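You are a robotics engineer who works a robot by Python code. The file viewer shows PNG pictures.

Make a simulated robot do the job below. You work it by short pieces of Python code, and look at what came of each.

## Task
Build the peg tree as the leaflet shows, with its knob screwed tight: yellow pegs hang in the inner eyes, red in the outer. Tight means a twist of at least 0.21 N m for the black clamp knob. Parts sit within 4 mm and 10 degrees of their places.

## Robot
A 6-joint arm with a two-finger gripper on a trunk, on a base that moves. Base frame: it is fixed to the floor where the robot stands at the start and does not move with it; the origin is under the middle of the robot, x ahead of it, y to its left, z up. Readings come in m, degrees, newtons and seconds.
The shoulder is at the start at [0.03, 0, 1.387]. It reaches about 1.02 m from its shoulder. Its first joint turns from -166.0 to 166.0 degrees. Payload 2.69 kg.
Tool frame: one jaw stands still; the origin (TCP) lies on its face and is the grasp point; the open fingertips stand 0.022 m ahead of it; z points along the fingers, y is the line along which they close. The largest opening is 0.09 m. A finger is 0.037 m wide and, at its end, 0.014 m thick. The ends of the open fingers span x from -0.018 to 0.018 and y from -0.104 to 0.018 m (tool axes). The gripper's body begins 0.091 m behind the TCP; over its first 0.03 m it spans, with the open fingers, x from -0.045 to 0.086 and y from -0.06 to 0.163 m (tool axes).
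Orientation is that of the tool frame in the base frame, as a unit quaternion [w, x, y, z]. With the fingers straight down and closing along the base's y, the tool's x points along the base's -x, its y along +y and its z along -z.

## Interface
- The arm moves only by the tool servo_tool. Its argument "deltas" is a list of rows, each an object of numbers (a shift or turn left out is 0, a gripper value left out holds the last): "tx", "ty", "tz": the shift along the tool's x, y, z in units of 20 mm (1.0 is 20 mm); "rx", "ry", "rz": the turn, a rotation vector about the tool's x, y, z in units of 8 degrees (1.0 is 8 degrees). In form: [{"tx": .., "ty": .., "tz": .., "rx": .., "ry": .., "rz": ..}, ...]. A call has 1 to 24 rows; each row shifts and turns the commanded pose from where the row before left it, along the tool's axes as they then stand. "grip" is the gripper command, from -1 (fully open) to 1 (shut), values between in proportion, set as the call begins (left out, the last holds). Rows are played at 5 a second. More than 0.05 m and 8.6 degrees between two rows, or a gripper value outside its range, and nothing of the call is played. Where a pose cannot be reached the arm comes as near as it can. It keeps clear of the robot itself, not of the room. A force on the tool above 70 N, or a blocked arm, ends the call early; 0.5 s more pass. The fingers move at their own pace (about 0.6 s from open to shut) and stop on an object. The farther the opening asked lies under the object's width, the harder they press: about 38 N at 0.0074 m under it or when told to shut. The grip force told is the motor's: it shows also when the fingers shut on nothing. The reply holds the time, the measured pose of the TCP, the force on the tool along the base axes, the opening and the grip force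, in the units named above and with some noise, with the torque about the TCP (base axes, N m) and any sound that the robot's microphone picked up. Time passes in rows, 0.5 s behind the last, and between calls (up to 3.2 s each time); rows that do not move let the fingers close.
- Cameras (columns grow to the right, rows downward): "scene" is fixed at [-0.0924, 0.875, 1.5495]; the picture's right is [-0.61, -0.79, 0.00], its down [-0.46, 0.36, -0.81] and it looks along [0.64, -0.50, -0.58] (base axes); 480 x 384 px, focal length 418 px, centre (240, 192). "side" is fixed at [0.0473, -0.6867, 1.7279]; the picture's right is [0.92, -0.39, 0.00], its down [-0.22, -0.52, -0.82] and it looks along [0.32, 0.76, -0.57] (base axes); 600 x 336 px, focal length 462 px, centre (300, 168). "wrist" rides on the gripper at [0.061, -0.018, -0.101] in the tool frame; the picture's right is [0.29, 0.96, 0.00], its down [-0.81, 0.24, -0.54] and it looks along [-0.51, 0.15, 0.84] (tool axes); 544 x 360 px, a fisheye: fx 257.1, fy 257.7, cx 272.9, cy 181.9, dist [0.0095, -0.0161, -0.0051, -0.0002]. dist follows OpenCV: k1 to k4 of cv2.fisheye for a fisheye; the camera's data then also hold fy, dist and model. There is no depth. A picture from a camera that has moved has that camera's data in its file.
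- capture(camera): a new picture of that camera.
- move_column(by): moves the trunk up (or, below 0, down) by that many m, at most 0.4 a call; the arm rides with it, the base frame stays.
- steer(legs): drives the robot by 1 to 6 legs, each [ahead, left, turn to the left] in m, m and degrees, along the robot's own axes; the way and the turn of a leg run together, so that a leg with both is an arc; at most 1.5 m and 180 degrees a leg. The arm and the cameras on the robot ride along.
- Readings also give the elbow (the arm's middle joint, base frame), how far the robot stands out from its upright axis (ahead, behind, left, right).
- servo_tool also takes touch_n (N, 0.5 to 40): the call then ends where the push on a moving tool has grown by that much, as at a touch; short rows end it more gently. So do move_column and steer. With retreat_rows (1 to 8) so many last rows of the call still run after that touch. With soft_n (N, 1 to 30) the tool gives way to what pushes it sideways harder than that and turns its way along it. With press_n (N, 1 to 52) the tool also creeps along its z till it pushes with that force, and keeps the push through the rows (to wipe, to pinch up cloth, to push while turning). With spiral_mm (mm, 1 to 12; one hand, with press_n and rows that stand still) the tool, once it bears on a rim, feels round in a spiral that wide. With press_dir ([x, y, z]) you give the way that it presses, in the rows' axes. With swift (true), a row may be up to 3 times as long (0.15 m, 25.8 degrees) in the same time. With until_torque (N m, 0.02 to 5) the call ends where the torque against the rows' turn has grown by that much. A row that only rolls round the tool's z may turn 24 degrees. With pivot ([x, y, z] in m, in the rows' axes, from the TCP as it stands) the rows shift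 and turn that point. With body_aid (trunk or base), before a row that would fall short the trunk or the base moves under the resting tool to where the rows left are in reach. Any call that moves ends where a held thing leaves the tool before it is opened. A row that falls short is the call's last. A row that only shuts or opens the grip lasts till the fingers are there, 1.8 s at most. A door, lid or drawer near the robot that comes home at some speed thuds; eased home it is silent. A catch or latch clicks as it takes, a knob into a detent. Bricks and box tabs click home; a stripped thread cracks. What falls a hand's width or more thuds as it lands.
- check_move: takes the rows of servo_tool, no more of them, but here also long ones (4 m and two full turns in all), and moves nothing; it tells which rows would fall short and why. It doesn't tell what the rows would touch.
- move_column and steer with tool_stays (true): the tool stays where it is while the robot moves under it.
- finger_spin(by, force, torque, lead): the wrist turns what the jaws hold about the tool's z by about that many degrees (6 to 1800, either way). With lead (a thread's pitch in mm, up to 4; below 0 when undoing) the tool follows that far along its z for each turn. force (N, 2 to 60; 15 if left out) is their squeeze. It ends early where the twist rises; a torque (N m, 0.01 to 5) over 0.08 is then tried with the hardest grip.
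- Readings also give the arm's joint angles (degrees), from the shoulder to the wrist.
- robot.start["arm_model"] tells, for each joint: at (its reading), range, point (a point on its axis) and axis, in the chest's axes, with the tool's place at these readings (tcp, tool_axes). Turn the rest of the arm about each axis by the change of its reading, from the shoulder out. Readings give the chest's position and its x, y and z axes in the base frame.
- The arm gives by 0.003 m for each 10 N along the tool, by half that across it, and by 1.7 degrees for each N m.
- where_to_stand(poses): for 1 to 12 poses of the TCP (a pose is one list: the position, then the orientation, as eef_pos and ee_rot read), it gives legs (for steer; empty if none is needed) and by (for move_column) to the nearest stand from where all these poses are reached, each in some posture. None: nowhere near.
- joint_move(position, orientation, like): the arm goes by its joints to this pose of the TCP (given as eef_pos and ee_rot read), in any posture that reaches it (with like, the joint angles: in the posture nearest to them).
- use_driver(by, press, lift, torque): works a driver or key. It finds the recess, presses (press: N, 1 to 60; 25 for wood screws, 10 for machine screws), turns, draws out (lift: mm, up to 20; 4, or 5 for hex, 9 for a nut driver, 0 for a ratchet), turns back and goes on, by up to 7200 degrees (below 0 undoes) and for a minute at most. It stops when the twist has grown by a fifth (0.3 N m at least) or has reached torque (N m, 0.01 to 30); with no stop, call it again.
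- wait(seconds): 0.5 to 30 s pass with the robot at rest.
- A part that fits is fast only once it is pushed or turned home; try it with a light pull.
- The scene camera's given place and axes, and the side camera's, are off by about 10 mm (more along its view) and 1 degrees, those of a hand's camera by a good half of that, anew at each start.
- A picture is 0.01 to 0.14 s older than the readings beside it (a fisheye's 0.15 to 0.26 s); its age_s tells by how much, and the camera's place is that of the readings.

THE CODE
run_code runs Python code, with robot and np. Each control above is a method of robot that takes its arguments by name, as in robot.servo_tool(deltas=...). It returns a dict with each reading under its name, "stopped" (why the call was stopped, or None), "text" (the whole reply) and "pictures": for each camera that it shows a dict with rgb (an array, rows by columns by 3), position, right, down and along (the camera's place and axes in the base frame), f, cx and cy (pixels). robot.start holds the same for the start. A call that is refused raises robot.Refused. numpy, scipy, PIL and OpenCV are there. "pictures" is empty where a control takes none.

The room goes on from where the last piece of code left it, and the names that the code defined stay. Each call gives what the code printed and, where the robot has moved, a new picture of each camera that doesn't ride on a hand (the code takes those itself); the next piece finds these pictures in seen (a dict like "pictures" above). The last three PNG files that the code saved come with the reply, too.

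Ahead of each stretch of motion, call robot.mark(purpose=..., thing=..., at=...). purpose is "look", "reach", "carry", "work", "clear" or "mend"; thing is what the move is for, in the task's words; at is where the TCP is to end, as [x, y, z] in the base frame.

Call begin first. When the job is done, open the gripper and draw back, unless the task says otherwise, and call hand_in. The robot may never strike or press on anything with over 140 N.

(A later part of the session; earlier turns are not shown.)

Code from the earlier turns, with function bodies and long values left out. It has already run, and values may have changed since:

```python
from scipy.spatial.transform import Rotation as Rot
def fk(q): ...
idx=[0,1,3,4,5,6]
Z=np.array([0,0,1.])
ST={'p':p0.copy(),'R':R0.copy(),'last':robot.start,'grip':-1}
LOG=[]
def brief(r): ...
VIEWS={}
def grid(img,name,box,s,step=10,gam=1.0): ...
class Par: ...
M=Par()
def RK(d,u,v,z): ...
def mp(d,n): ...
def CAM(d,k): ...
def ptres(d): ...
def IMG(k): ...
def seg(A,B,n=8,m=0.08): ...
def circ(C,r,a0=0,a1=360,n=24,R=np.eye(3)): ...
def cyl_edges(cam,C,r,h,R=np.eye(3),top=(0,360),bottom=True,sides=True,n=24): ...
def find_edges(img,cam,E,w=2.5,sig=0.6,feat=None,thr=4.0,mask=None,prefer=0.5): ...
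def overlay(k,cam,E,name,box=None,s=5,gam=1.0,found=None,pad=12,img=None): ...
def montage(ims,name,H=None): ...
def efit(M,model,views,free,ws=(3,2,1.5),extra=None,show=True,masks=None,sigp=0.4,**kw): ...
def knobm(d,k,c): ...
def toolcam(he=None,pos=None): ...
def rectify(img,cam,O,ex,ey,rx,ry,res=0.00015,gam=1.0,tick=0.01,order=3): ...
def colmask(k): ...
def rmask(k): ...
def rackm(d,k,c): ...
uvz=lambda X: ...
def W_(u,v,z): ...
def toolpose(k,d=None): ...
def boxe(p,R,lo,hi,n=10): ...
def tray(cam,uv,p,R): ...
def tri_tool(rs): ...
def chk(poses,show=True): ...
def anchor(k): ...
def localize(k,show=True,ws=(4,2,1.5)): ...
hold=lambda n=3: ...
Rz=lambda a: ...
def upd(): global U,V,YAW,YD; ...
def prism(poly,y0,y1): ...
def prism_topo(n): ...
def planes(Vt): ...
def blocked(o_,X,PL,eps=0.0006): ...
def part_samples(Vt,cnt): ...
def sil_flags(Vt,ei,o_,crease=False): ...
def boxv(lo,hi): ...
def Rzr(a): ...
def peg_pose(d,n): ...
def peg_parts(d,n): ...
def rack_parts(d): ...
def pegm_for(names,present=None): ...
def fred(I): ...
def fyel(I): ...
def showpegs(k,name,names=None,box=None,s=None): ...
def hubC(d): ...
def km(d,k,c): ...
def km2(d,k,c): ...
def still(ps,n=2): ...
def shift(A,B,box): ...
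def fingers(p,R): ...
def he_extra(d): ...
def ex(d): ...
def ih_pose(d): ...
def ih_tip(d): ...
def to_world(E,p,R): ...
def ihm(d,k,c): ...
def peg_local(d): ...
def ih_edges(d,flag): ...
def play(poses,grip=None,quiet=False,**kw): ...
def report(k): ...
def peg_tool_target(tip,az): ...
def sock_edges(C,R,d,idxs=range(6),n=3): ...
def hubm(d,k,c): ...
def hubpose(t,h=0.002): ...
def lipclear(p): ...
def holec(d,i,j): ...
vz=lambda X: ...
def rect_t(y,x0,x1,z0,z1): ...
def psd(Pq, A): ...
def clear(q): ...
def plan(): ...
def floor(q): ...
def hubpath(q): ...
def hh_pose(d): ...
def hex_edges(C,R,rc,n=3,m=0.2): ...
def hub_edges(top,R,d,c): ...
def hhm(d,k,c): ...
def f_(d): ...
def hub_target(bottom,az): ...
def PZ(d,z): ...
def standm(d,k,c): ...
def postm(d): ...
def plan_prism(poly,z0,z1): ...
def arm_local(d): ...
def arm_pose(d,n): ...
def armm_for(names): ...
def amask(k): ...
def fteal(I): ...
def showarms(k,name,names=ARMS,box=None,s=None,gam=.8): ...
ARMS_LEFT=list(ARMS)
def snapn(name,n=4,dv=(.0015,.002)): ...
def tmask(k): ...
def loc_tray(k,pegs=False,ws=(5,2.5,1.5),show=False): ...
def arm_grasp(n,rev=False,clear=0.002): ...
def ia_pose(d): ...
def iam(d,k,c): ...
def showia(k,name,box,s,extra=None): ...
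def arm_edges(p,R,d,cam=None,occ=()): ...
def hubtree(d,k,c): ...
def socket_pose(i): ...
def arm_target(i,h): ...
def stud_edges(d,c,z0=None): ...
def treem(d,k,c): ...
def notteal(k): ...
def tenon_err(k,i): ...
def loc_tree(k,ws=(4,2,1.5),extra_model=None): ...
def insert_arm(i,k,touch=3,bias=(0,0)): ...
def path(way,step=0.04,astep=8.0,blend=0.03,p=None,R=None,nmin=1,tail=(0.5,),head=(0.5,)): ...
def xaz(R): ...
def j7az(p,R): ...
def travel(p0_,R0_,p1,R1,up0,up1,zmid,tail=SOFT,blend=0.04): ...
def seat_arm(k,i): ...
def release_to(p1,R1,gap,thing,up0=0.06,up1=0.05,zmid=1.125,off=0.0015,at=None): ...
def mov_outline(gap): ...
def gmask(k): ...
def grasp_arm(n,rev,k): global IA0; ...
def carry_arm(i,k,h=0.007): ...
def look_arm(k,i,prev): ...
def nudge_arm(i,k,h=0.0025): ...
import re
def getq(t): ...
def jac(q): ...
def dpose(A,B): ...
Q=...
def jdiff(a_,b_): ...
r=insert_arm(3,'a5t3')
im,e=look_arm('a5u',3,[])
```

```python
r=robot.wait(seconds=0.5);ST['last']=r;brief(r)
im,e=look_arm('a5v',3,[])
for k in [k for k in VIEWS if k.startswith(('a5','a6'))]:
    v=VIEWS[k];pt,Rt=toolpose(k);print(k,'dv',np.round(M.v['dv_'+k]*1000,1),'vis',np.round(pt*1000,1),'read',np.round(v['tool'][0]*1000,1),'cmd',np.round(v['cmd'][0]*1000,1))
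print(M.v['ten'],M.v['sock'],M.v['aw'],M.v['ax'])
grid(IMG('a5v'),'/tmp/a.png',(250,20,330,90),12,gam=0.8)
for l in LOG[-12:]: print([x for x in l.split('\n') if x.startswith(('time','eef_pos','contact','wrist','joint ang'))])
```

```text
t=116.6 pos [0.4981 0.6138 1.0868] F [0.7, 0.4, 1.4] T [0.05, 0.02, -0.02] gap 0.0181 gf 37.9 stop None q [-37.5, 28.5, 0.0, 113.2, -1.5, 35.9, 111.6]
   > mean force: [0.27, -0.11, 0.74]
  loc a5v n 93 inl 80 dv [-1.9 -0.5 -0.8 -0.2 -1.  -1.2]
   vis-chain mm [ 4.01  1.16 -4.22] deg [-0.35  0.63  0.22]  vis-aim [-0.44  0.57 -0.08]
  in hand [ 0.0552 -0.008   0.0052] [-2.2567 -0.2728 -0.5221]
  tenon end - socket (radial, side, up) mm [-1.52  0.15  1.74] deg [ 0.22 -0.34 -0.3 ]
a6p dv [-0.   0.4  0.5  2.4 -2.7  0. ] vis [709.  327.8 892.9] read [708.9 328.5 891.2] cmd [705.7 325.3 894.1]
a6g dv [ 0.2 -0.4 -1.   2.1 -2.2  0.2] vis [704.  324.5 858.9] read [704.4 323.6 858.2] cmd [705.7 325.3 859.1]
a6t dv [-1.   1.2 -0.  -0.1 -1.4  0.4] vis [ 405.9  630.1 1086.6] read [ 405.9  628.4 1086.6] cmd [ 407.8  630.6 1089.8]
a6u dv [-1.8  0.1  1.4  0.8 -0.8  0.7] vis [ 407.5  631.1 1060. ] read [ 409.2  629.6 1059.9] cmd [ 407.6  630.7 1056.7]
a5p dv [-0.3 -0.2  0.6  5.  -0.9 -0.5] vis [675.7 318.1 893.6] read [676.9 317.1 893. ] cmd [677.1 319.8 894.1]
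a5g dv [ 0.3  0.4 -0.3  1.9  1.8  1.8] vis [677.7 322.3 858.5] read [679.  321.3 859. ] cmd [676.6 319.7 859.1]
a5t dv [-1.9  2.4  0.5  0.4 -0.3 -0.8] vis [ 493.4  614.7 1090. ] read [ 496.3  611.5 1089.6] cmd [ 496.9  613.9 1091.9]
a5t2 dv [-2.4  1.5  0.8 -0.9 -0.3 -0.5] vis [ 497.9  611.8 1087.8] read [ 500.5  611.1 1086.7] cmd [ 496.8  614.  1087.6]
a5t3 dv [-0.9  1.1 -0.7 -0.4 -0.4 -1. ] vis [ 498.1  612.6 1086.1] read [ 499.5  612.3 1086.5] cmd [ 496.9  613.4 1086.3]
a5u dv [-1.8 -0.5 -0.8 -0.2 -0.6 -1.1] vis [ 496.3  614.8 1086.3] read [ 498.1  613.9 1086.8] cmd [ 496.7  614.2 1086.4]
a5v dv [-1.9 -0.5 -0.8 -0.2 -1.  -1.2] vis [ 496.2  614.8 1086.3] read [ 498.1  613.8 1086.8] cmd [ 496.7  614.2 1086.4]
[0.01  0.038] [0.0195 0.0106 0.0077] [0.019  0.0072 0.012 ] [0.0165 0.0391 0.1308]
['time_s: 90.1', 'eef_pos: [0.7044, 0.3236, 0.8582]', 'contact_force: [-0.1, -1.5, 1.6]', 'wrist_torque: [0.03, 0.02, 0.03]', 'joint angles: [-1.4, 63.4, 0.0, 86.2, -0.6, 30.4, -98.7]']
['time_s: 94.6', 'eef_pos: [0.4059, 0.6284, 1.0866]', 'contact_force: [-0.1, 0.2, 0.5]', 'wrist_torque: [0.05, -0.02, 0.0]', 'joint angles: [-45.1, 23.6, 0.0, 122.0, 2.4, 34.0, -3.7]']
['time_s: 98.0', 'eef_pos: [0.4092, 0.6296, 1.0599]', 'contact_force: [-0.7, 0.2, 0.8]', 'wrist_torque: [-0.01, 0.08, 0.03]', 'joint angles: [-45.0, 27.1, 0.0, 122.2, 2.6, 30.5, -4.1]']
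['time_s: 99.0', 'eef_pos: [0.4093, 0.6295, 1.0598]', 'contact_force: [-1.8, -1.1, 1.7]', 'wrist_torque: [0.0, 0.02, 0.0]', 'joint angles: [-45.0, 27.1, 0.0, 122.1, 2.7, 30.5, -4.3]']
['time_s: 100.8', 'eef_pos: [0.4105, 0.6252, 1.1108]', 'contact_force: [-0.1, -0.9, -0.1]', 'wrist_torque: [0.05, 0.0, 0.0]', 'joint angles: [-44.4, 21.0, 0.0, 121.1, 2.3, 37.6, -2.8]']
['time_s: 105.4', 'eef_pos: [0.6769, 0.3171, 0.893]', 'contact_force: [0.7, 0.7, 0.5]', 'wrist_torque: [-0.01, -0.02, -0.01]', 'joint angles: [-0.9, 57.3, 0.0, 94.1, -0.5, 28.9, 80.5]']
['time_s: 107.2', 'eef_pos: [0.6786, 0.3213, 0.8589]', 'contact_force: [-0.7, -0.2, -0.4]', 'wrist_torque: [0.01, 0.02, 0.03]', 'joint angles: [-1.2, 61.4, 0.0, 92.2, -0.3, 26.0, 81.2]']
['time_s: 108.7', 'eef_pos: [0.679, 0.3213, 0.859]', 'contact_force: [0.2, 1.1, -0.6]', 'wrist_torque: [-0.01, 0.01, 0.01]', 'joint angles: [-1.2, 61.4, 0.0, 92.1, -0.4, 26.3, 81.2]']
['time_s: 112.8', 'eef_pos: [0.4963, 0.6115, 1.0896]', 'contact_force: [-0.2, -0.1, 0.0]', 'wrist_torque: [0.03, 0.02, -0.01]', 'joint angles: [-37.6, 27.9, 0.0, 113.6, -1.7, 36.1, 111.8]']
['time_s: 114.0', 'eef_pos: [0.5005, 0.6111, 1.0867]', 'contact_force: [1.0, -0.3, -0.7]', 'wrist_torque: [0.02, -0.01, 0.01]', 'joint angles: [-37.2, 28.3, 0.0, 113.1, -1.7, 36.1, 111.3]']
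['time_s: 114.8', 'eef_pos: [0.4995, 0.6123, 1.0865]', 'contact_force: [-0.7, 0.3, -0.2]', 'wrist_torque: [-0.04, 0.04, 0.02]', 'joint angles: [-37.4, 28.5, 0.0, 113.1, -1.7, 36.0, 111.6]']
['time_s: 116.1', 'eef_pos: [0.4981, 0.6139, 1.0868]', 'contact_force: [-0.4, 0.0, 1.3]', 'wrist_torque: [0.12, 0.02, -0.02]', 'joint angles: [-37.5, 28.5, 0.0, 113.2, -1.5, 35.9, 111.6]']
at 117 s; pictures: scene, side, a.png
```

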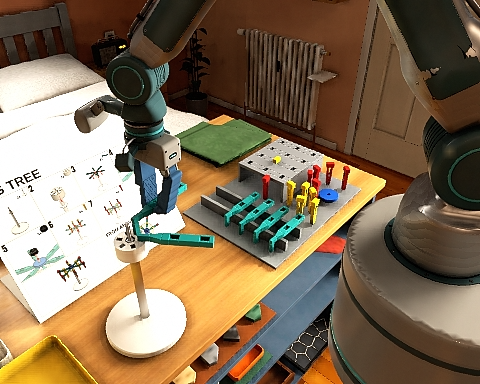

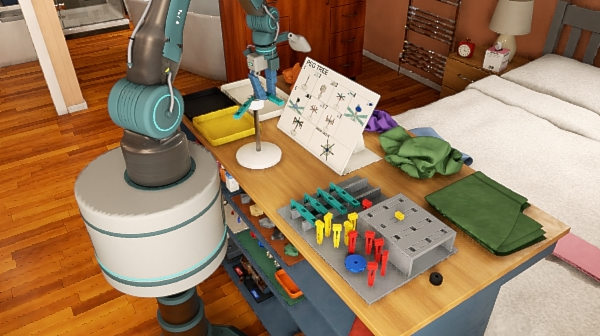

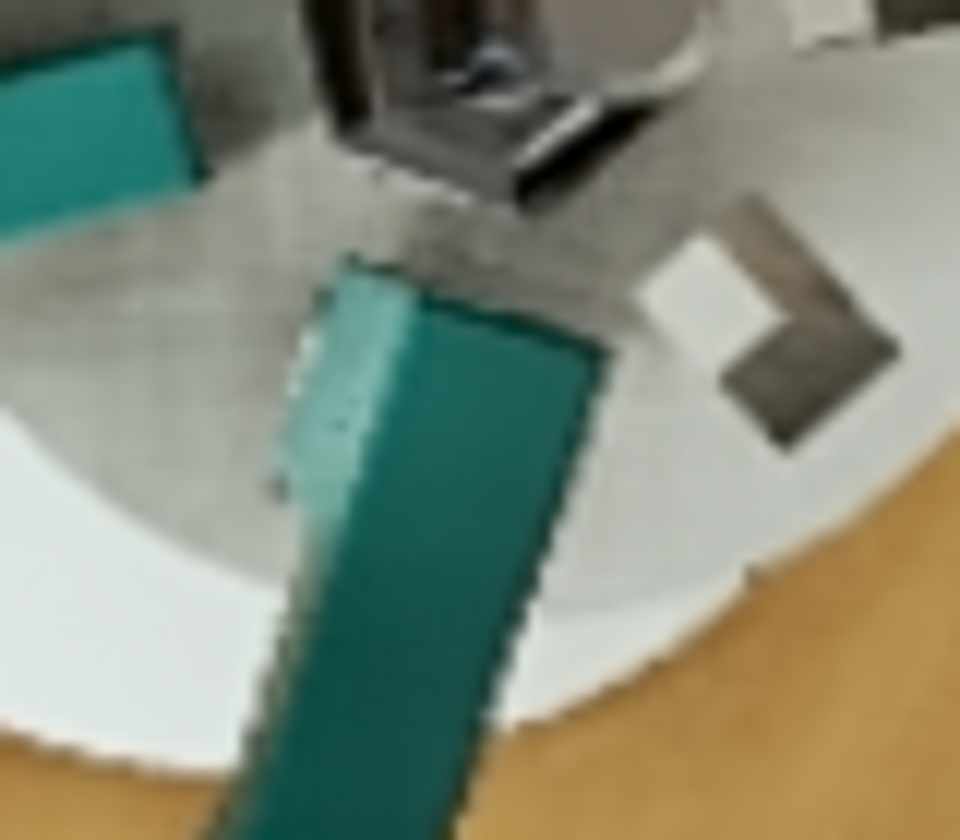

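```python
import re
def parse(t):
    d={}
    for l in t.split('\n'):
        m=re.match(r'^([a-zA-Z_ ,]+): (\[.*\]|[-\d.]+)$',l)
        if m: d[m.group(1)]=eval(m.group(2))
    return d
PL_=[parse(t) for t in LOG];PL_=[p for p in PL_ if 'joint angles' in p]
print(len(PL_))
np.set_printoptions(linewidth=200,suppress=True)
for k,v in VIEWS.items():
    if 'dv_'+k not in M.v or 'tool' not in v: continue
    j=int(np.argmin([np.linalg.norm(np.array(p['eef_pos'])-v['tool'][0]) for p in PL_]))
    q=np.array(PL_[j]['joint angles']);qp=np.array(PL_[j-1]['joint angles']) if j else q
    pt,Rt=toolpose(k);c=np.array(PL_[j]['chest position']);rd=(pt-c-[0.026,0,0]);rd[2]=0;r_=np.linalg.norm(rd);rd/=r_;tn=np.cross(Z,rd)
    e=(pt-v['tool'][0])*1000;a=np.degrees(Rot.from_matrix(Rt@v['tool'][1].T).as_rotvec())
    print('%-6s t%5.1f r%.2f'%(k,PL_[j]['time_s'],r_),'tan,rad,z %5.1f %5.1f %5.1f'%(e@tn,e@rd,e[2]),'rot %5.2f %5.2f %5.2f'%(a@tn,a@rd,a[2]),'dq',np.round((q-qp)[[0,1,3,4,5,6]],1))
```

```text
46
start  t  1.9 r0.36 tan,rad,z   0.0  -1.3   0.4 rot  0.03  0.07  0.09 dq [0. 0. 0. 0. 0. 0.]
s1     t  1.9 r0.46 tan,rad,z  -0.5  -0.1  -0.2 rot  0.02 -0.05 -0.02 dq [0. 0. 0. 0. 0. 0.]
s2     t  4.0 r0.46 tan,rad,z   0.1  -1.3  -0.7 rot -0.06  0.01 -0.02 dq [ 0.   0.  -0.1  0.   0.1  0. ]
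k1     t  8.0 r0.57 tan,rad,z  -1.8  -1.3  -0.0 rot  0.07  0.07 -0.03 dq [ 10.   45.2 -56.5  40.5  55.3  45.9]
k2     t  9.4 r0.57 tan,rad,z   0.1  -0.5  -0.8 rot  0.14 -0.04  0.26 dq [-2.9 10.4 -8.9  7.5  7.5  0. ]
k2b    t  9.4 r0.57 tan,rad,z   0.5  -0.4  -2.2 rot  0.19  0.01  0.07 dq [-2.9 10.4 -8.9  7.5  7.5  0. ]
k3     t 11.7 r0.59 tan,rad,z  -0.6  -0.4   1.0 rot  0.00 -0.24  0.05 dq [  0.9  20.6 -38.4   7.3  18.9  14.8]
k4     t 14.6 r0.58 tan,rad,z   0.1  -0.5   0.7 rot -0.06 -0.00 -0.13 dq [-2.6 -6.  17.7  4.4 -4.9 -8.7]
k5     t 18.9 r0.58 tan,rad,z   0.3  -0.8   0.3 rot -0.02  0.00  0.09 dq [-6.7 -5.5 15.6  4.4 -7.9 -7.3]
k6     t 23.0 r0.58 tan,rad,z   0.3  -1.3  -0.4 rot  0.09 -0.08  0.12 dq [16.  -4.5 12.6  7.6 -6.9 -5.9]
k7     t 24.9 r0.58 tan,rad,z   1.3  -1.5   1.8 rot  0.11 -0.00  0.32 dq [ 0.   1.6 -1.8  0.1  0.1  0.2]
t1     t 29.8 r0.60 tan,rad,z  -1.5  -1.1   0.6 rot  0.08  0.09 -0.04 dq [-23.9 -44.   32.5 -72.2 -52.7 -23.1]
p1     t 32.2 r0.60 tan,rad,z   0.8  -0.2  -0.7 rot  0.09 -0.07  0.01 dq [ 0.   0.  -0.1 -0.1  0.2  0.2]
p2b    t 33.2 r0.59 tan,rad,z   1.5  -0.4   0.6 rot -0.03 -0.05 -0.01 dq [ 0.7  4.8 -0.5  0.9 -4.3 -2.6]
p3     t 35.6 r0.59 tan,rad,z   0.0  -0.5   0.8 rot  0.01  0.08  0.01 dq [-0.6  2.9 -0.8 -1.3 -2.2  1.2]
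p5     t 41.3 r0.63 tan,rad,z   1.1   0.6  -0.4 rot -0.09 -0.02  0.09 dq [  10.5   -6.3   -5.2    0.3   11.2 -116.2]
p6     t 42.7 r0.62 tan,rad,z   0.8  -0.1   0.2 rot -0.16  0.21 -0.12 dq [ 0.9  2.2 -2.5  0.8  3.4 -2. ]
p7     t 46.0 r0.62 tan,rad,z   1.2   0.2   0.7 rot -0.01  0.08 -0.07 dq [ 0.   3.6 -0.5  0.2 -3.1 -0.1]
p8     t 47.7 r0.62 tan,rad,z   0.9   0.3   0.9 rot  0.03  0.18  0.11 dq [-0.1  2.7 -0.8  0.  -1.8  0. ]
h1     t 52.4 r0.57 tan,rad,z   2.5  -0.1  -0.2 rot  0.01  0.04  0.12 dq [-33.8   7.9   8.4 -69.6  20.6  96.8]
h2     t 55.9 r0.59 tan,rad,z   0.3   1.6  -0.4 rot -0.15  0.15  0.18 dq [ 5.6  4.1 -2.1 -5.8 -3.8  1.8]
h3     t 59.4 r0.59 tan,rad,z   2.7   0.5   0.4 rot -0.06 -0.04  0.08 dq [ 2.7  2.3 -1.4 -2.1 -0.7  0. ]
h4     t 61.1 r0.59 tan,rad,z   1.2   0.3   0.1 rot -0.12  0.06  0.23 dq [ 0.  -0.1  0.1  0.   0.1  0. ]
h5     t 66.4 r0.57 tan,rad,z  -0.1   0.7  -2.3 rot -0.05 -0.04 -0.02 dq [  5.6 -19.6   9.6  48.6 -23.4 -50.1]
g1     t 70.3 r0.49 tan,rad,z   2.4   0.4   2.4 rot -0.06 -0.11 -0.19 dq [-57.8  -7.4 -12.4  -0.2  61.8  45.9]
g2     t 74.1 r0.53 tan,rad,z   1.7   0.4   0.7 rot -0.01 -0.01 -0.04 dq [-0.1  3.6 -0.3  0.3 -3.1  1.4]
g3     t 75.7 r0.53 tan,rad,z   1.3   0.5  -1.5 rot -0.17 -0.03  0.07 dq [ 0.   0.6 -0.2 -0.1 -0.3  0.3]
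g4     t 78.0 r0.52 tan,rad,z   1.5   0.3  -1.3 rot -0.07  0.08  0.03 dq [ 0.1  1.3 -0.4  0.2 -0.9  0.4]
g5     t 81.0 r0.53 tan,rad,z  -0.1   0.7   0.1 rot  0.11 -0.00  0.01 dq [-0.1  1.7 -1.2 -0.1  0.   0.4]
g6     t 83.1 r0.52 tan,rad,z   2.0   0.5   1.4 rot -0.14  0.02  0.04 dq [ 0.  -8.4  2.5 -0.1  4.9 -2.4]
a6p    t 87.3 r0.61 tan,rad,z  -0.7   0.1   1.7 rot -0.09  0.04  0.07 dq [ 57.9   5.1  15.5  24.  -69.2 -76. ]
a6g    t 90.1 r0.61 tan,rad,z   0.9  -0.3   0.7 rot -0.22  0.38  0.03 dq [0.  0.  0.  0.  0.1 0. ]
a6t    t 94.6 r0.45 tan,rad,z   1.2   1.3  -0.0 rot -0.09 -0.14  0.06 dq [-43.7 -39.8  35.8   3.    3.6  95. ]
a6u    t 98.0 r0.45 tan,rad,z   2.2  -0.1   0.1 rot -0.16 -0.23  0.02 dq [ 0.1  3.5  0.2  0.2 -3.5 -0.4]
a5p    t105.4 r0.58 tan,rad,z   1.0  -1.2   0.6 rot  0.08  0.09  0.01 dq [ 43.5  36.3 -27.   -2.8  -8.7  83.3]
a5g    t108.7 r0.58 tan,rad,z   1.0  -1.2  -0.5 rot  0.11  0.20 -0.02 dq [ 0.   0.  -0.1 -0.1  0.3  0. ]
a5t    t112.8 r0.50 tan,rad,z   4.3  -0.4   0.4 rot  0.09 -0.11  0.19 dq [-36.4 -33.5  21.5  -1.3   9.8  30.6]
a5t2   t114.0 r0.50 tan,rad,z   2.1  -1.6   1.1 rot  0.17 -0.09 -0.04 dq [ 0.4  0.4 -0.5  0.   0.  -0.5]
a5t3   t114.8 r0.50 tan,rad,z   1.1  -0.9  -0.4 rot  0.18 -0.13 -0.03 dq [-0.2  0.2  0.   0.  -0.1  0.3]
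a5u    t116.1 r0.50 tan,rad,z   1.8  -0.9  -0.5 rot  0.11 -0.06  0.05 dq [-0.1  0.   0.1  0.2 -0.1  0. ]
a5v    t116.1 r0.50 tan,rad,z   1.9  -0.9  -0.5 rot  0.10 -0.08  0.04 dq [-0.1  0.   0.1  0.2 -0.1  0. ]
at 117 s; pictures: none, as the robot has not moved
```

```python
M.v['ten'][1]=0.0397
e,a=tenon_err('a5v',3);anchor('a5v');s,Rs=socket_pose(3)
p1=ST['p']-Rs@[e[0],e[1],0]+0.0006*Z
r=play(still(path([(p1,ST['R'].copy())],step=0.001,nmin=2),3))
im,e=look_arm('a5w',3,[]);im.save('/tmp/a.png')
pt,Rt=toolpose('a5w');print('vis-read',(pt-VIEWS['a5w']['tool'][0])*1000, VIEWS['a5w'].get('age_s'))
```

```text
tenon end - socket (radial, side, up) mm [-1.51  0.15  0.05] deg [ 0.22 -0.34 -0.3 ]
t=117.8 pos [0.498  0.6113 1.0863] F [0.4, -0.7, -0.4] T [0.03, -0.04, -0.03] gap 0.0181 gf 37.8 stop None q [-37.4, 28.4, 0.0, 113.3, -1.7, 35.9, 111.6]
   > mean force: [-0.12, 0.27, -0.12]
   > joints allow a turn about the tool's z of: [60.0, -280.0]
   read-chain mm [ 5.5 -0.8 -4.8] deg [-0.33  0.66  0.27]
  loc a5w n 83 inl 73 dv [-0.6  0.5  0.8 -1.2 -0.6 -1. ]
   vis-chain mm [ 4.16  0.45 -4.64] deg [-0.43  0.61  0.17]  vis-aim [ 0.14 -0.72 -0.43]
  in hand [ 0.0552 -0.008   0.0051] [-2.3898 -0.2665 -0.5245]
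  tenon end - socket (radial, side, up) mm [ 0.75 -0.12  0.21] deg [ 0.08 -0.42 -0.35]
vis-read [-1.3119  1.2886  0.2131] 0.236
at 118 s; pictures: scene, side, a.png
```

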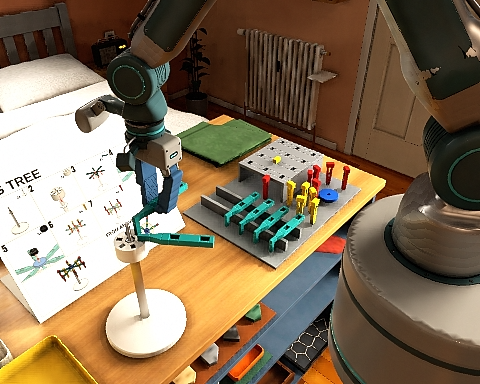

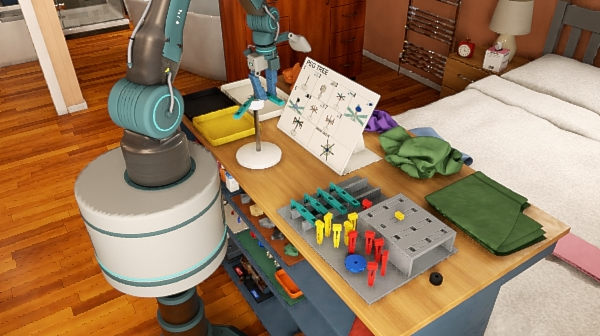

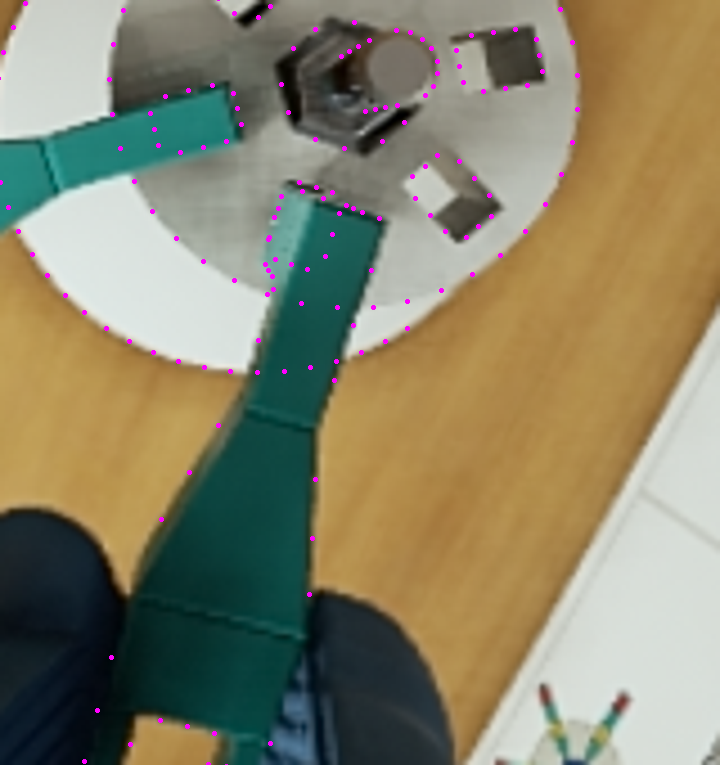

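```python
def insert_arm(i,k,touch=3,bias=(0,0),dwell=1):
    e,a=tenon_err(k,i);anchor(k);s,Rs=socket_pose(i);pt,Rt=ST['p'].copy(),ST['R'].copy()
    base=pt-Rs@[e[0]-bias[0],e[1]-bias[1],e[2]];L=M.v['ten'][1]-0.012
    h=min(max(e[2]-0.001,0.0008),0.003);hs=[h]*(1+dwell) if e[2]>-0.001 else []
    h=hs[-1] if hs else e[2]
    while h>-L-0.002:
        h-=0.0012 if h>-0.003 else 0.0035 if h>-L+0.005 else 0.0015;hs.append(h)
    return play([(base+h*Z,Rt) for h in hs],touch_n=touch)
r=insert_arm(3,'a5w')
im,e=look_arm('a5x',3,[]);im.save('/tmp/a.png')
```

```text
tenon end - socket (radial, side, up) mm [ 0.75 -0.12  0.21] deg [ 0.08 -0.42 -0.35]
t=121.7 pos [0.4971 0.6125 1.0584] F [0.1, 0.1, -0.5] T [0.01, 0.05, 0.0] gap 0.0181 gf 37.9 stop stopped in row 16: the force on the tool changed by as much as was asked; the commanded pose now lies on the row's line, as far along as the tool got q [-37.4, 31.3, 0.0, 114.1, -1.8, 32.2, 111.9]
   > joints allow a turn about the tool's z of: [60.0, -280.0]
   > stopped in row 16: the force on the tool changed by as much as was asked; the commanded pose now lies on the row's line, as far along as the tool got
   read-chain mm [ 5.2 -1.  -4.9] deg [-0.33  0.66  0.27]
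  loc a5x n 71 inl 60 dv [-2.   1.   0.8 -0.5 -0.3  0.1]
   vis-chain mm [ 3.82 -0.56 -5.05] deg [-0.47  0.68  0.26]  vis-aim [-0.04 -0.8  -0.41]
  in hand [ 0.0553 -0.008   0.0052] [-1.8942 -0.3927 -0.5494]
  tenon end - socket (radial, side, up) mm [  0.12  -0.68 -28.18] deg [ 0.5  -0.56 -0.29]
at 122 s; pictures: scene, side, a.png
```

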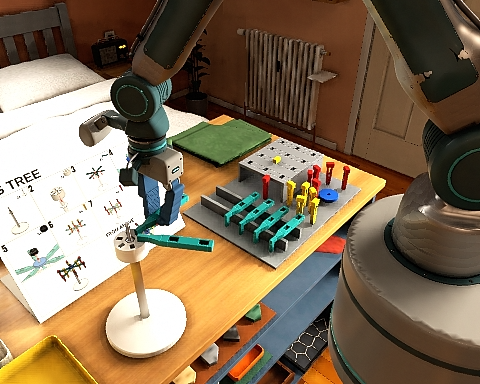

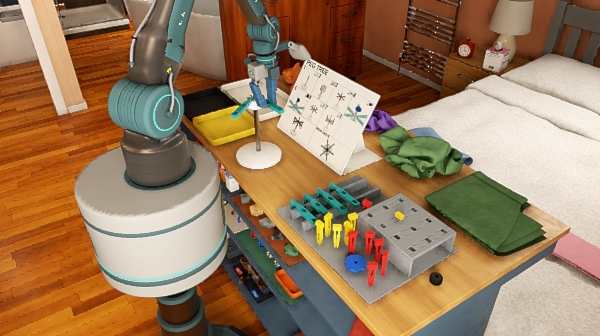

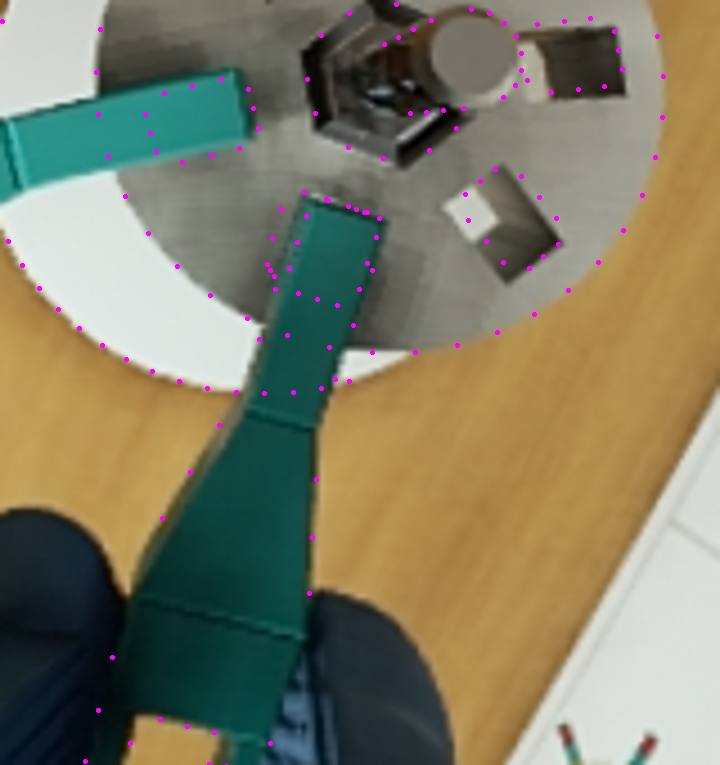

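```python
M.v['ten'][1]=0.040
anchor('a5x')
pg,Rg=arm_grasp('a4')
r=release_to(pg+0.035*Z,Rg,0.027,('arm in the hub','next arm'),at=pg)
snapn('a4p0');loc_tray('a4p0')
for j in (1,2):
    r=robot.wait(seconds=0.5);ST['last']=r;print(r['eef_pos'],r['joint angles'])
    snapn('a4p%d'%j);loc_tray('a4p%d'%j)
for j in range(3):
    k='a4p%d'%j;print(k,np.round(toolpose(k)[0]*1000,2),np.round((toolpose(k)[0]-VIEWS[k]['tool'][0])*1000,2))
showarms('a4p2','/tmp/a.png',ARMS_LEFT,box=(60,0,480,300),s=2.4)
```

```text
t=126.8 pos [0.6293 0.3132 0.892 ] F [-0.2, 1.0, 0.4] T [0.01, 0.01, 0.03] gap 0.0268 gf 0.0 stop None q [-0.3, 53.8, 0.0, 104.3, 0.7, 21.6, 78.8]
   > joints allow a turn about the tool's z of: [90.0, -250.0]
   read-chain mm [ 4.9  1.5 -6.2] deg [-0.12  0.39  0.52]
  loc a4p0 n 252 inl 231 dv [ 0.6 -0.3  0.8  4.2 -1.8  2.2]
   vis-chain mm [ 3.56  1.32 -5.52] deg [-0.15  0.55  0.57]  vis-aim [ 0.3   2.63 -1.4 ]
[0.6292, 0.313, 0.892] [-0.2, 53.8, 0.0, 104.3, 0.7, 21.6, 78.7]
  loc a4p1 n 251 inl 218 dv [ 0.5  1.7  0.6  4.  -1.8  2.8]
   vis-chain mm [ 3.43  3.14 -5.67] deg [-0.14  0.55  0.6 ]  vis-aim [ 0.17  4.44 -1.55]
[0.6292, 0.313, 0.8921] [-0.2, 53.8, 0.0, 104.3, 0.7, 21.6, 78.7]
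  loc a4p2 n 255 inl 220 dv [ 0.6  1.7  0.6  4.2 -1.7  2.6]
   vis-chain mm [ 3.47  3.05 -5.65] deg [-0.13  0.55  0.59]  vis-aim [ 0.21  4.36 -1.53]
a4p0 [628.   312.99 892.67] [-1.3  -0.21  0.67]
a4p1 [627.87 314.8  892.52] [-1.33  1.8   0.52]
a4p2 [627.91 314.72 892.54] [-1.29  1.72  0.44]
/tmp/a.png box (60, 0, 480, 300) s 2.4
at 128 s; pictures: scene, side, a.png
```

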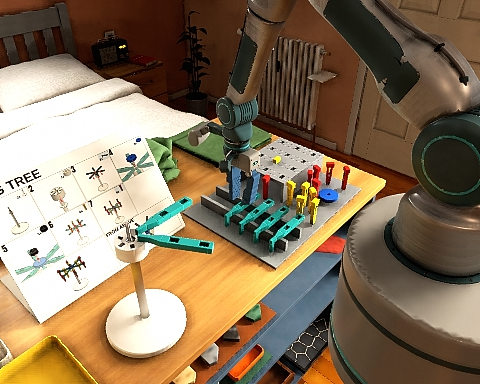

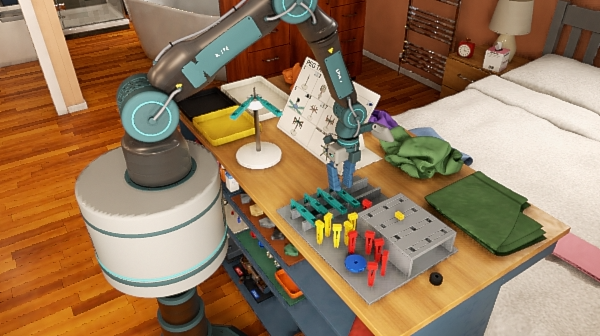

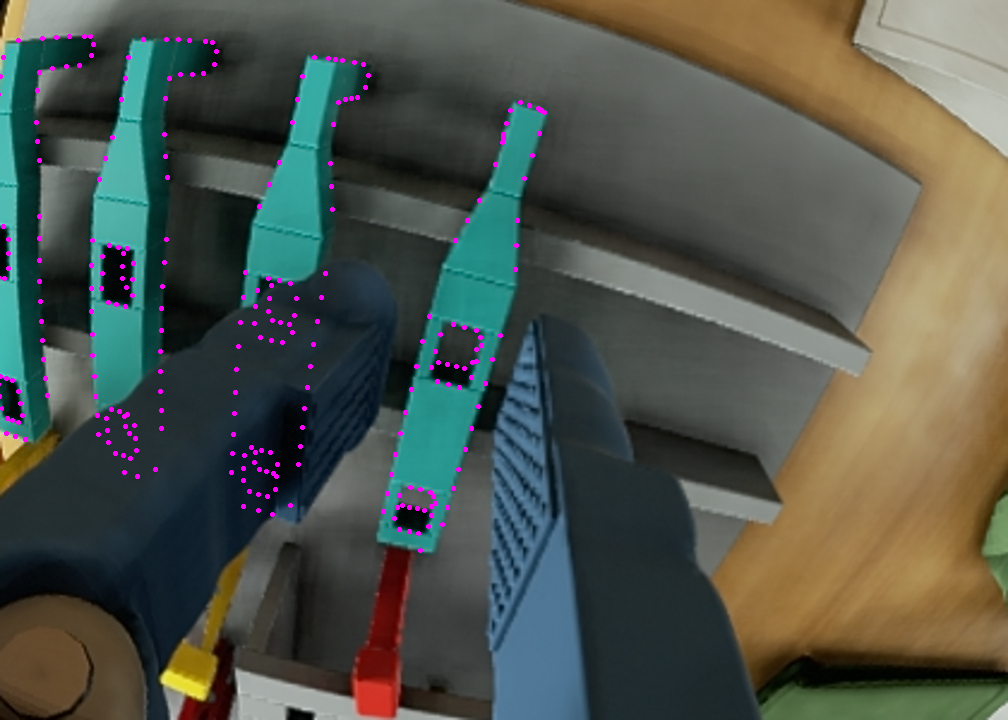

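```python
def settle(t=0.5):
    r=robot.wait(seconds=t);ST['last']=r;LOG.append(r['text']);return r
def carry_arm(i,k,h=0.005,ff=np.zeros(3)):
    anchor(k);p1,R1=arm_target(i,h);p1=p1-ff
    robot.mark(purpose='carry',thing='arm into the hub',at=[float(x) for x in arm_target(i,-0.028)[0]])
    ps=still(travel(ST['p'].copy(),ST['R'].copy(),p1,R1,0.065,0.055,1.145),1)
    if not chk(ps,False): return None
    r=play(ps);settle();return r
ok=grasp_arm('a4',False,'a4p2')
if ok:
    r=carry_arm(4,'a4g',h=0.007,ff=np.array([-0.001,-0.002,0]))
    im,e=look_arm('a4t',4,['a4g']);im.save('/tmp/a.png')
```

```text
t=130.9 pos [0.629  0.3086 0.8579] F [-0.3, 0.9, -0.5] T [0.04, -0.02, -0.01] gap 0.0177 gf 27.3 stop None q [0.1, 58.1, 0.0, 102.1, 0.1, 19.8, 79.5]
   > mean force: [-0.01, 0.0, 0.16]
   > joints allow a turn about the tool's z of: [90.0, -250.0]
   read-chain mm [ 5.   1.3 -6.8] deg [-0.05  0.64  0.27]
  loc a4g n 132 inl 120 dv [-0.3  1.5 -0.   1.2  1.3  0.3]
   vis-chain mm [ 4.57  3.37 -6.09] deg [-0.09  0.79  0.39]  vis-aim [ 1.38  0.4  -0.46]
  before closing [ 0.0578 -0.0116  0.0057] [ 0.224  -0.0821  0.1963]
  in hand [ 0.0576 -0.0086  0.0061] [-1.8055 -0.2236  0.0029] [0.2247 0.132  0.0575]
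t=135.4 pos [0.5447 0.6715 1.0921] F [0.0, -0.2, 0.1] T [0.05, 0.01, 0.0] gap 0.0177 gf 27.1 stop None q [-38.4, 35.9, 0.0, 97.6, 1.6, 45.1, 50.6]
   > joints allow a turn about the tool's z of: [120.0, -220.0]
   read-chain mm [ 4.7 -0.5 -7.6] deg [-0.19  0.78  0.23]
  loc a4t n 78 inl 61 dv [-0.9  0.   0.1 -0.2 -0.3  0.4]
   vis-chain mm [ 4.39  0.68 -6.73] deg [-0.34  0.7   0.2 ]  vis-aim [-0.93 -2.49 -1.23]
  in hand [ 0.0578 -0.0086  0.0061] [-1.8407 -0.2693  0.0446]
  tenon end - socket (radial, side, up) mm [ 0.1  -0.48  5.73] deg [-0.27 -0.19 -0.14]
at 136 s; pictures: scene, side, a.png
```

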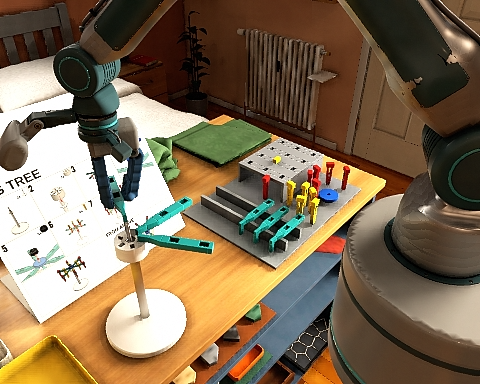

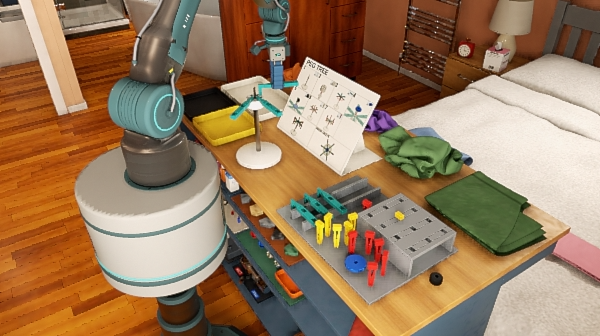

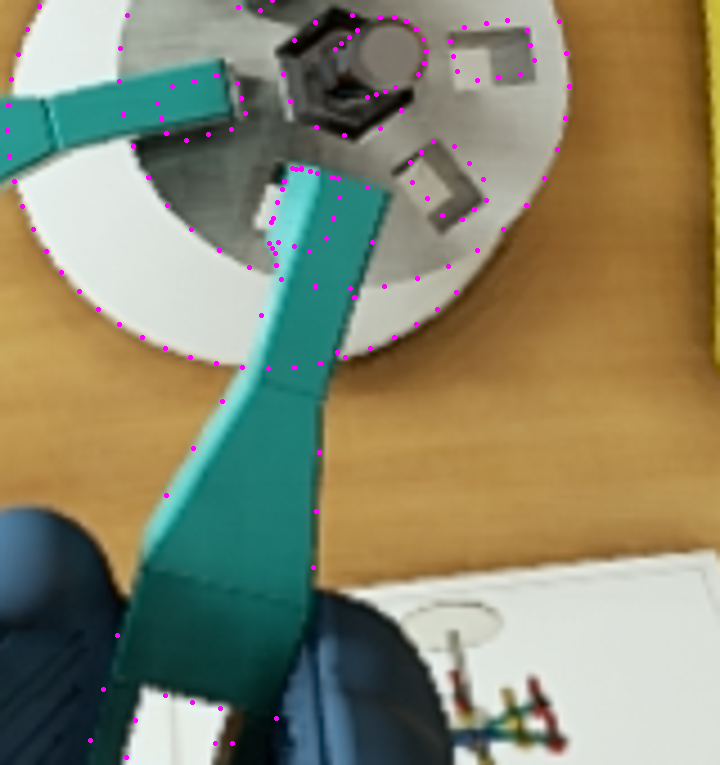

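```python
def finish_arm(i,k,nxt,ff=np.array([0.0002,0.004,-0.0015])):
    r=insert_arm(i,k)
    im,e=look_arm(k+'u',i,[]);im.save('/tmp/a.png')
    if e[2]>-0.0268: print('NOT SEATED');return False
    if nxt is None: return True
    anchor(k+'u');pg,Rg=arm_grasp(nxt)
    r=release_to(pg+0.035*Z-ff,Rg,0.027,('arm in the hub','next arm'),at=pg);settle()
    snapn(nxt+'p');loc_tray(nxt+'p',pegs=len(ARMS_LEFT)<3)
    showarms(nxt+'p','/tmp/b.png',ARMS_LEFT,box=(60,0,480,300),s=2.4);return True
finish_arm(4,'a4t','a3')
```

```text
tenon end - socket (radial, side, up) mm [ 0.1  -0.48  5.73] deg [-0.27 -0.19 -0.14]
t=140.0 pos [0.5463 0.6711 1.0579] F [0.2, 0.3, -0.2] T [0.02, 0.02, -0.06] gap 0.0177 gf 27.0 stop stopped in row 18: the force on the tool changed by as much as was asked; the commanded pose now lies on the row's line, as far along as the tool got q [-38.2, 38.9, 0.0, 98.6, 1.8, 41.1, 50.4]
   > joints allow a turn about the tool's z of: [120.0, -220.0]
   > stopped in row 18: the force on the tool changed by as much as was asked; the commanded pose now lies on the row's line, as far along as the tool got
   read-chain mm [ 4.4 -0.6 -7.7] deg [-0.29  0.91  0.23]
  loc a4tu n 55 inl 51 dv [-1.3  1.7  0.3 -0.5 -0.7  0.1]
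   vis-chain mm [ 2.57 -0.17 -6.6 ] deg [-0.42  0.77  0.25]  vis-aim [-1.4  -0.65  0.15]
  in hand [ 0.0581 -0.0088  0.0056] [-0.5952 -0.1001  0.1565]
  tenon end - socket (radial, side, up) mm [  0.05  -0.79 -27.83] deg [ 1.02 -0.07 -0.1 ]
Traceback (most recent call last):
  File "code87", line 10, in <module>
    finish_arm(4,'a4t','a3')
    ~~~~~~~~~~^^^^^^^^^^^^^^
  File "code87", line 4, in finish_arm
    if e[2]>-0.0268: print('NOT SEATED');return False
       ~^^^
IndexError: tuple index out of range
at 140 s; pictures: scene, side, a.png
```

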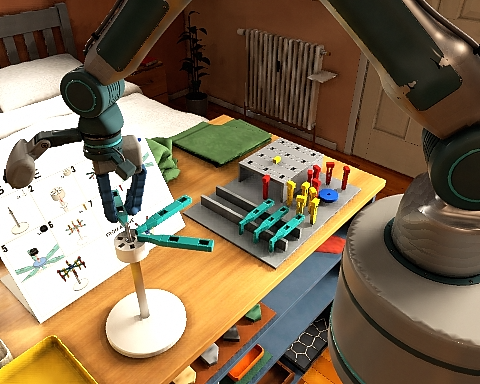

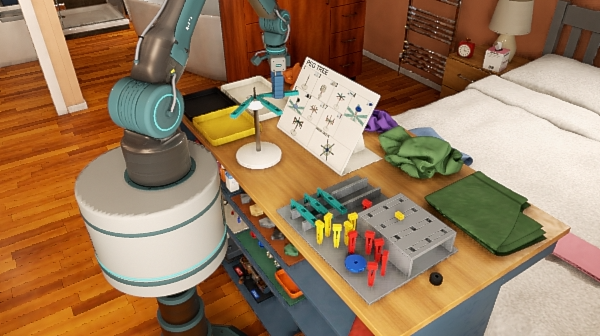

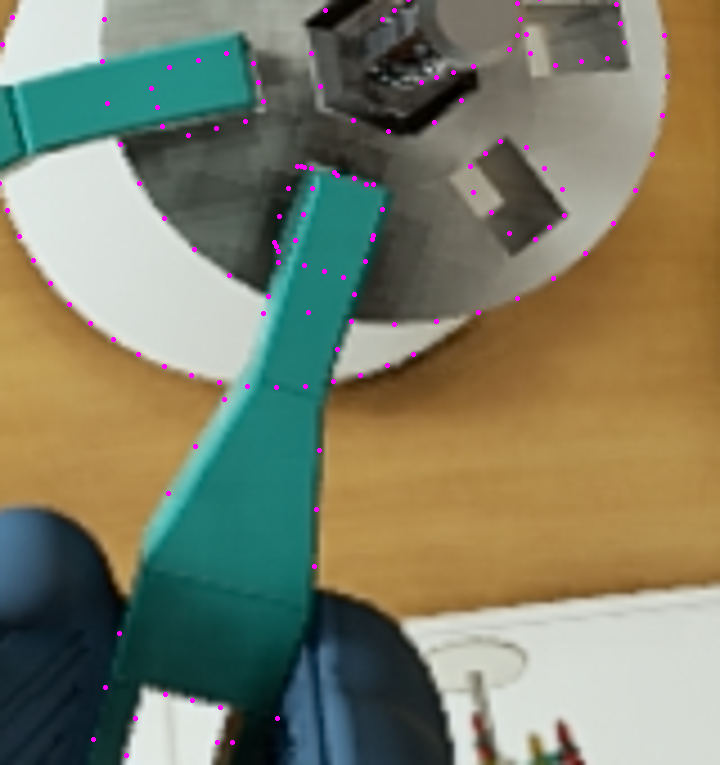

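```python
def next_arm(k,nxt,ff=np.array([0.0005,0.004,-0.0015])):
    anchor(k);pg,Rg=arm_grasp(nxt)
    r=release_to(pg+0.035*Z-ff,Rg,0.027,('arm in the hub','next arm'),at=pg);settle()
    snapn(nxt+'p');loc_tray(nxt+'p',pegs=len(ARMS_LEFT)<3)
    showarms(nxt+'p','/tmp/b.png',ARMS_LEFT,box=(60,0,480,300),s=2.4);return True
def finish_arm(i,k,nxt):
    r=insert_arm(i,k)
    im,(e,a)=look_arm(k+'u',i,[]);im.save('/tmp/a.png')
    if e[2]>-0.0268: print('NOT SEATED');return False
    return True if nxt is None else next_arm(k+'u',nxt)
next_arm('a4tu','a3')
```

```text
t=145.6 pos [0.5792 0.2991 0.8948] F [-0.6, 0.8, 0.1] T [0.01, 0.0, 0.05] gap 0.0272 gf 0.1 stop None q [1.4, 50.6, 0.0, 113.4, 0.7, 15.9, 76.7]
   > joints allow a turn about the tool's z of: [90.0, -250.0]
   read-chain mm [ 3.2  0.7 -5.1] deg [-0.28  0.94  0.69]
  loc a3p n 200 inl 175 dv [-0.8  1.3  1.1  0.2  0.5  0.7]
   vis-chain mm [ 2.4   2.29 -5.39] deg [-0.29  1.07  0.72]  vis-aim [ 0.41  3.52 -1.07]
/tmp/b.png box (60, 0, 480, 300) s 2.4
at 146 s; pictures: scene, side, b.png
```

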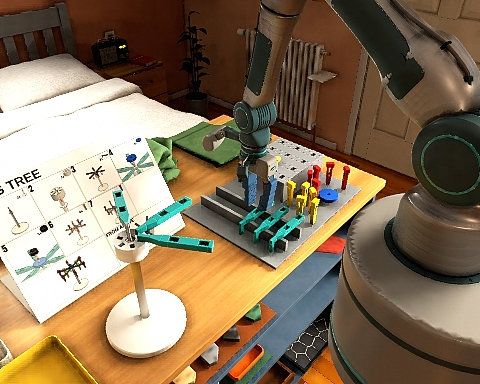

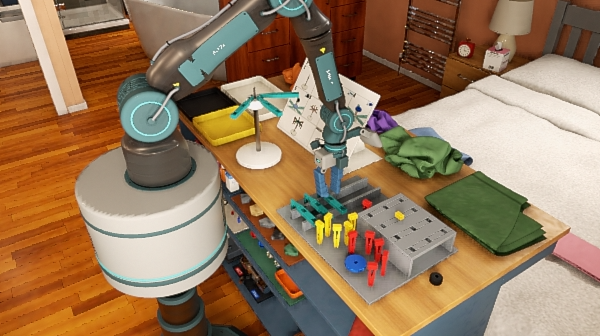

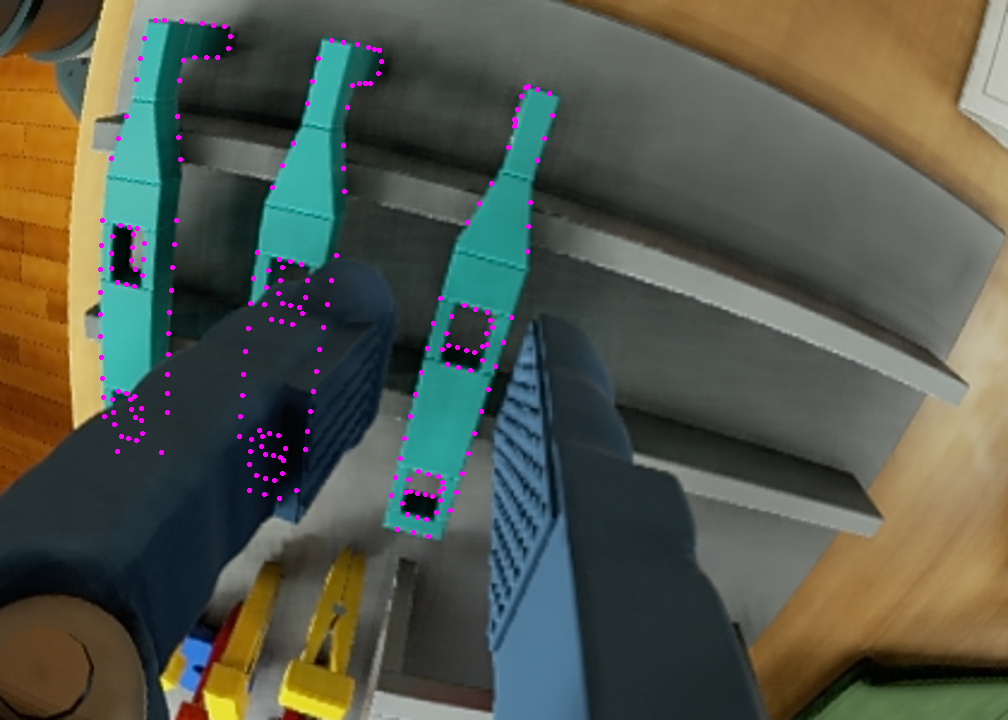

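```python
def fetch_arm(n,i,ff=np.array([-0.001,-0.0025,-0.001])):
    ok=grasp_arm(n,False,n+'p')
    if ok:
        r=carry_arm(i,n+'g',h=0.006,ff=ff)
        if r is None: return None
        im,e=look_arm(n+'t',i,[n+'g']);im.save('/tmp/a.png');return e
e=fetch_arm('a3',5)
```

```text
t=149.4 pos [0.581  0.2989 0.8572] F [0.1, 0.5, 0.6] T [-0.02, 0.0, -0.02] gap 0.0184 gf 37.7 stop None q [1.4, 55.5, 0.0, 111.6, 0.6, 12.6, 77.5]
   > mean force: [-0.06, 0.18, -0.12]
   > joints allow a turn about the tool's z of: [90.0, -250.0]
   read-chain mm [ 4.7 -0.1 -7.3] deg [-0.27  0.91  0.68]
  loc a3g n 99 inl 87 dv [-0.7 -0.3  1.4  0.4  1.6  0.9]
   vis-chain mm [ 2.92  0.98 -5.89] deg [-0.27  0.99  0.55]  vis-aim [ 1.19 -1.13 -0.5 ]
  before closing [ 0.0593 -0.0111  0.0055] [-0.0768  0.0012  0.1661]
  in hand [ 0.0587 -0.0083  0.0053] [-1.6212 -0.0947 -0.2713] [0.2302 0.1328 0.0577]
t=154.5 pos [0.5167 0.746  1.0938] F [0.6, 0.2, -0.4] T [0.01, 0.01, -0.02] gap 0.0184 gf 38.4 stop None q [-45.4, 39.7, 0.0, 90.2, 2.3, 49.9, -2.9]
   > joints allow a turn about the tool's z of: [170.0, -170.0]
   read-chain mm [ 4.  -0.2 -6.6] deg [-0.06  0.91  0.4 ]
  loc a3t n 69 inl 52 dv [-0.8  0.5  0.5 -1.4 -1.   0.2]
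   vis-chain mm [ 2.85  1.68 -6.28] deg [-0.06  0.83  0.31]  vis-aim [0.18 0.2  0.62]
  in hand [ 0.0588 -0.0083  0.0055] [-1.6465 -0.121  -0.1575]
  tenon end - socket (radial, side, up) mm [2.91 1.25 7.12] deg [-0.   -0.3  -0.14]
at 155 s; pictures: scene, side, a.png
```

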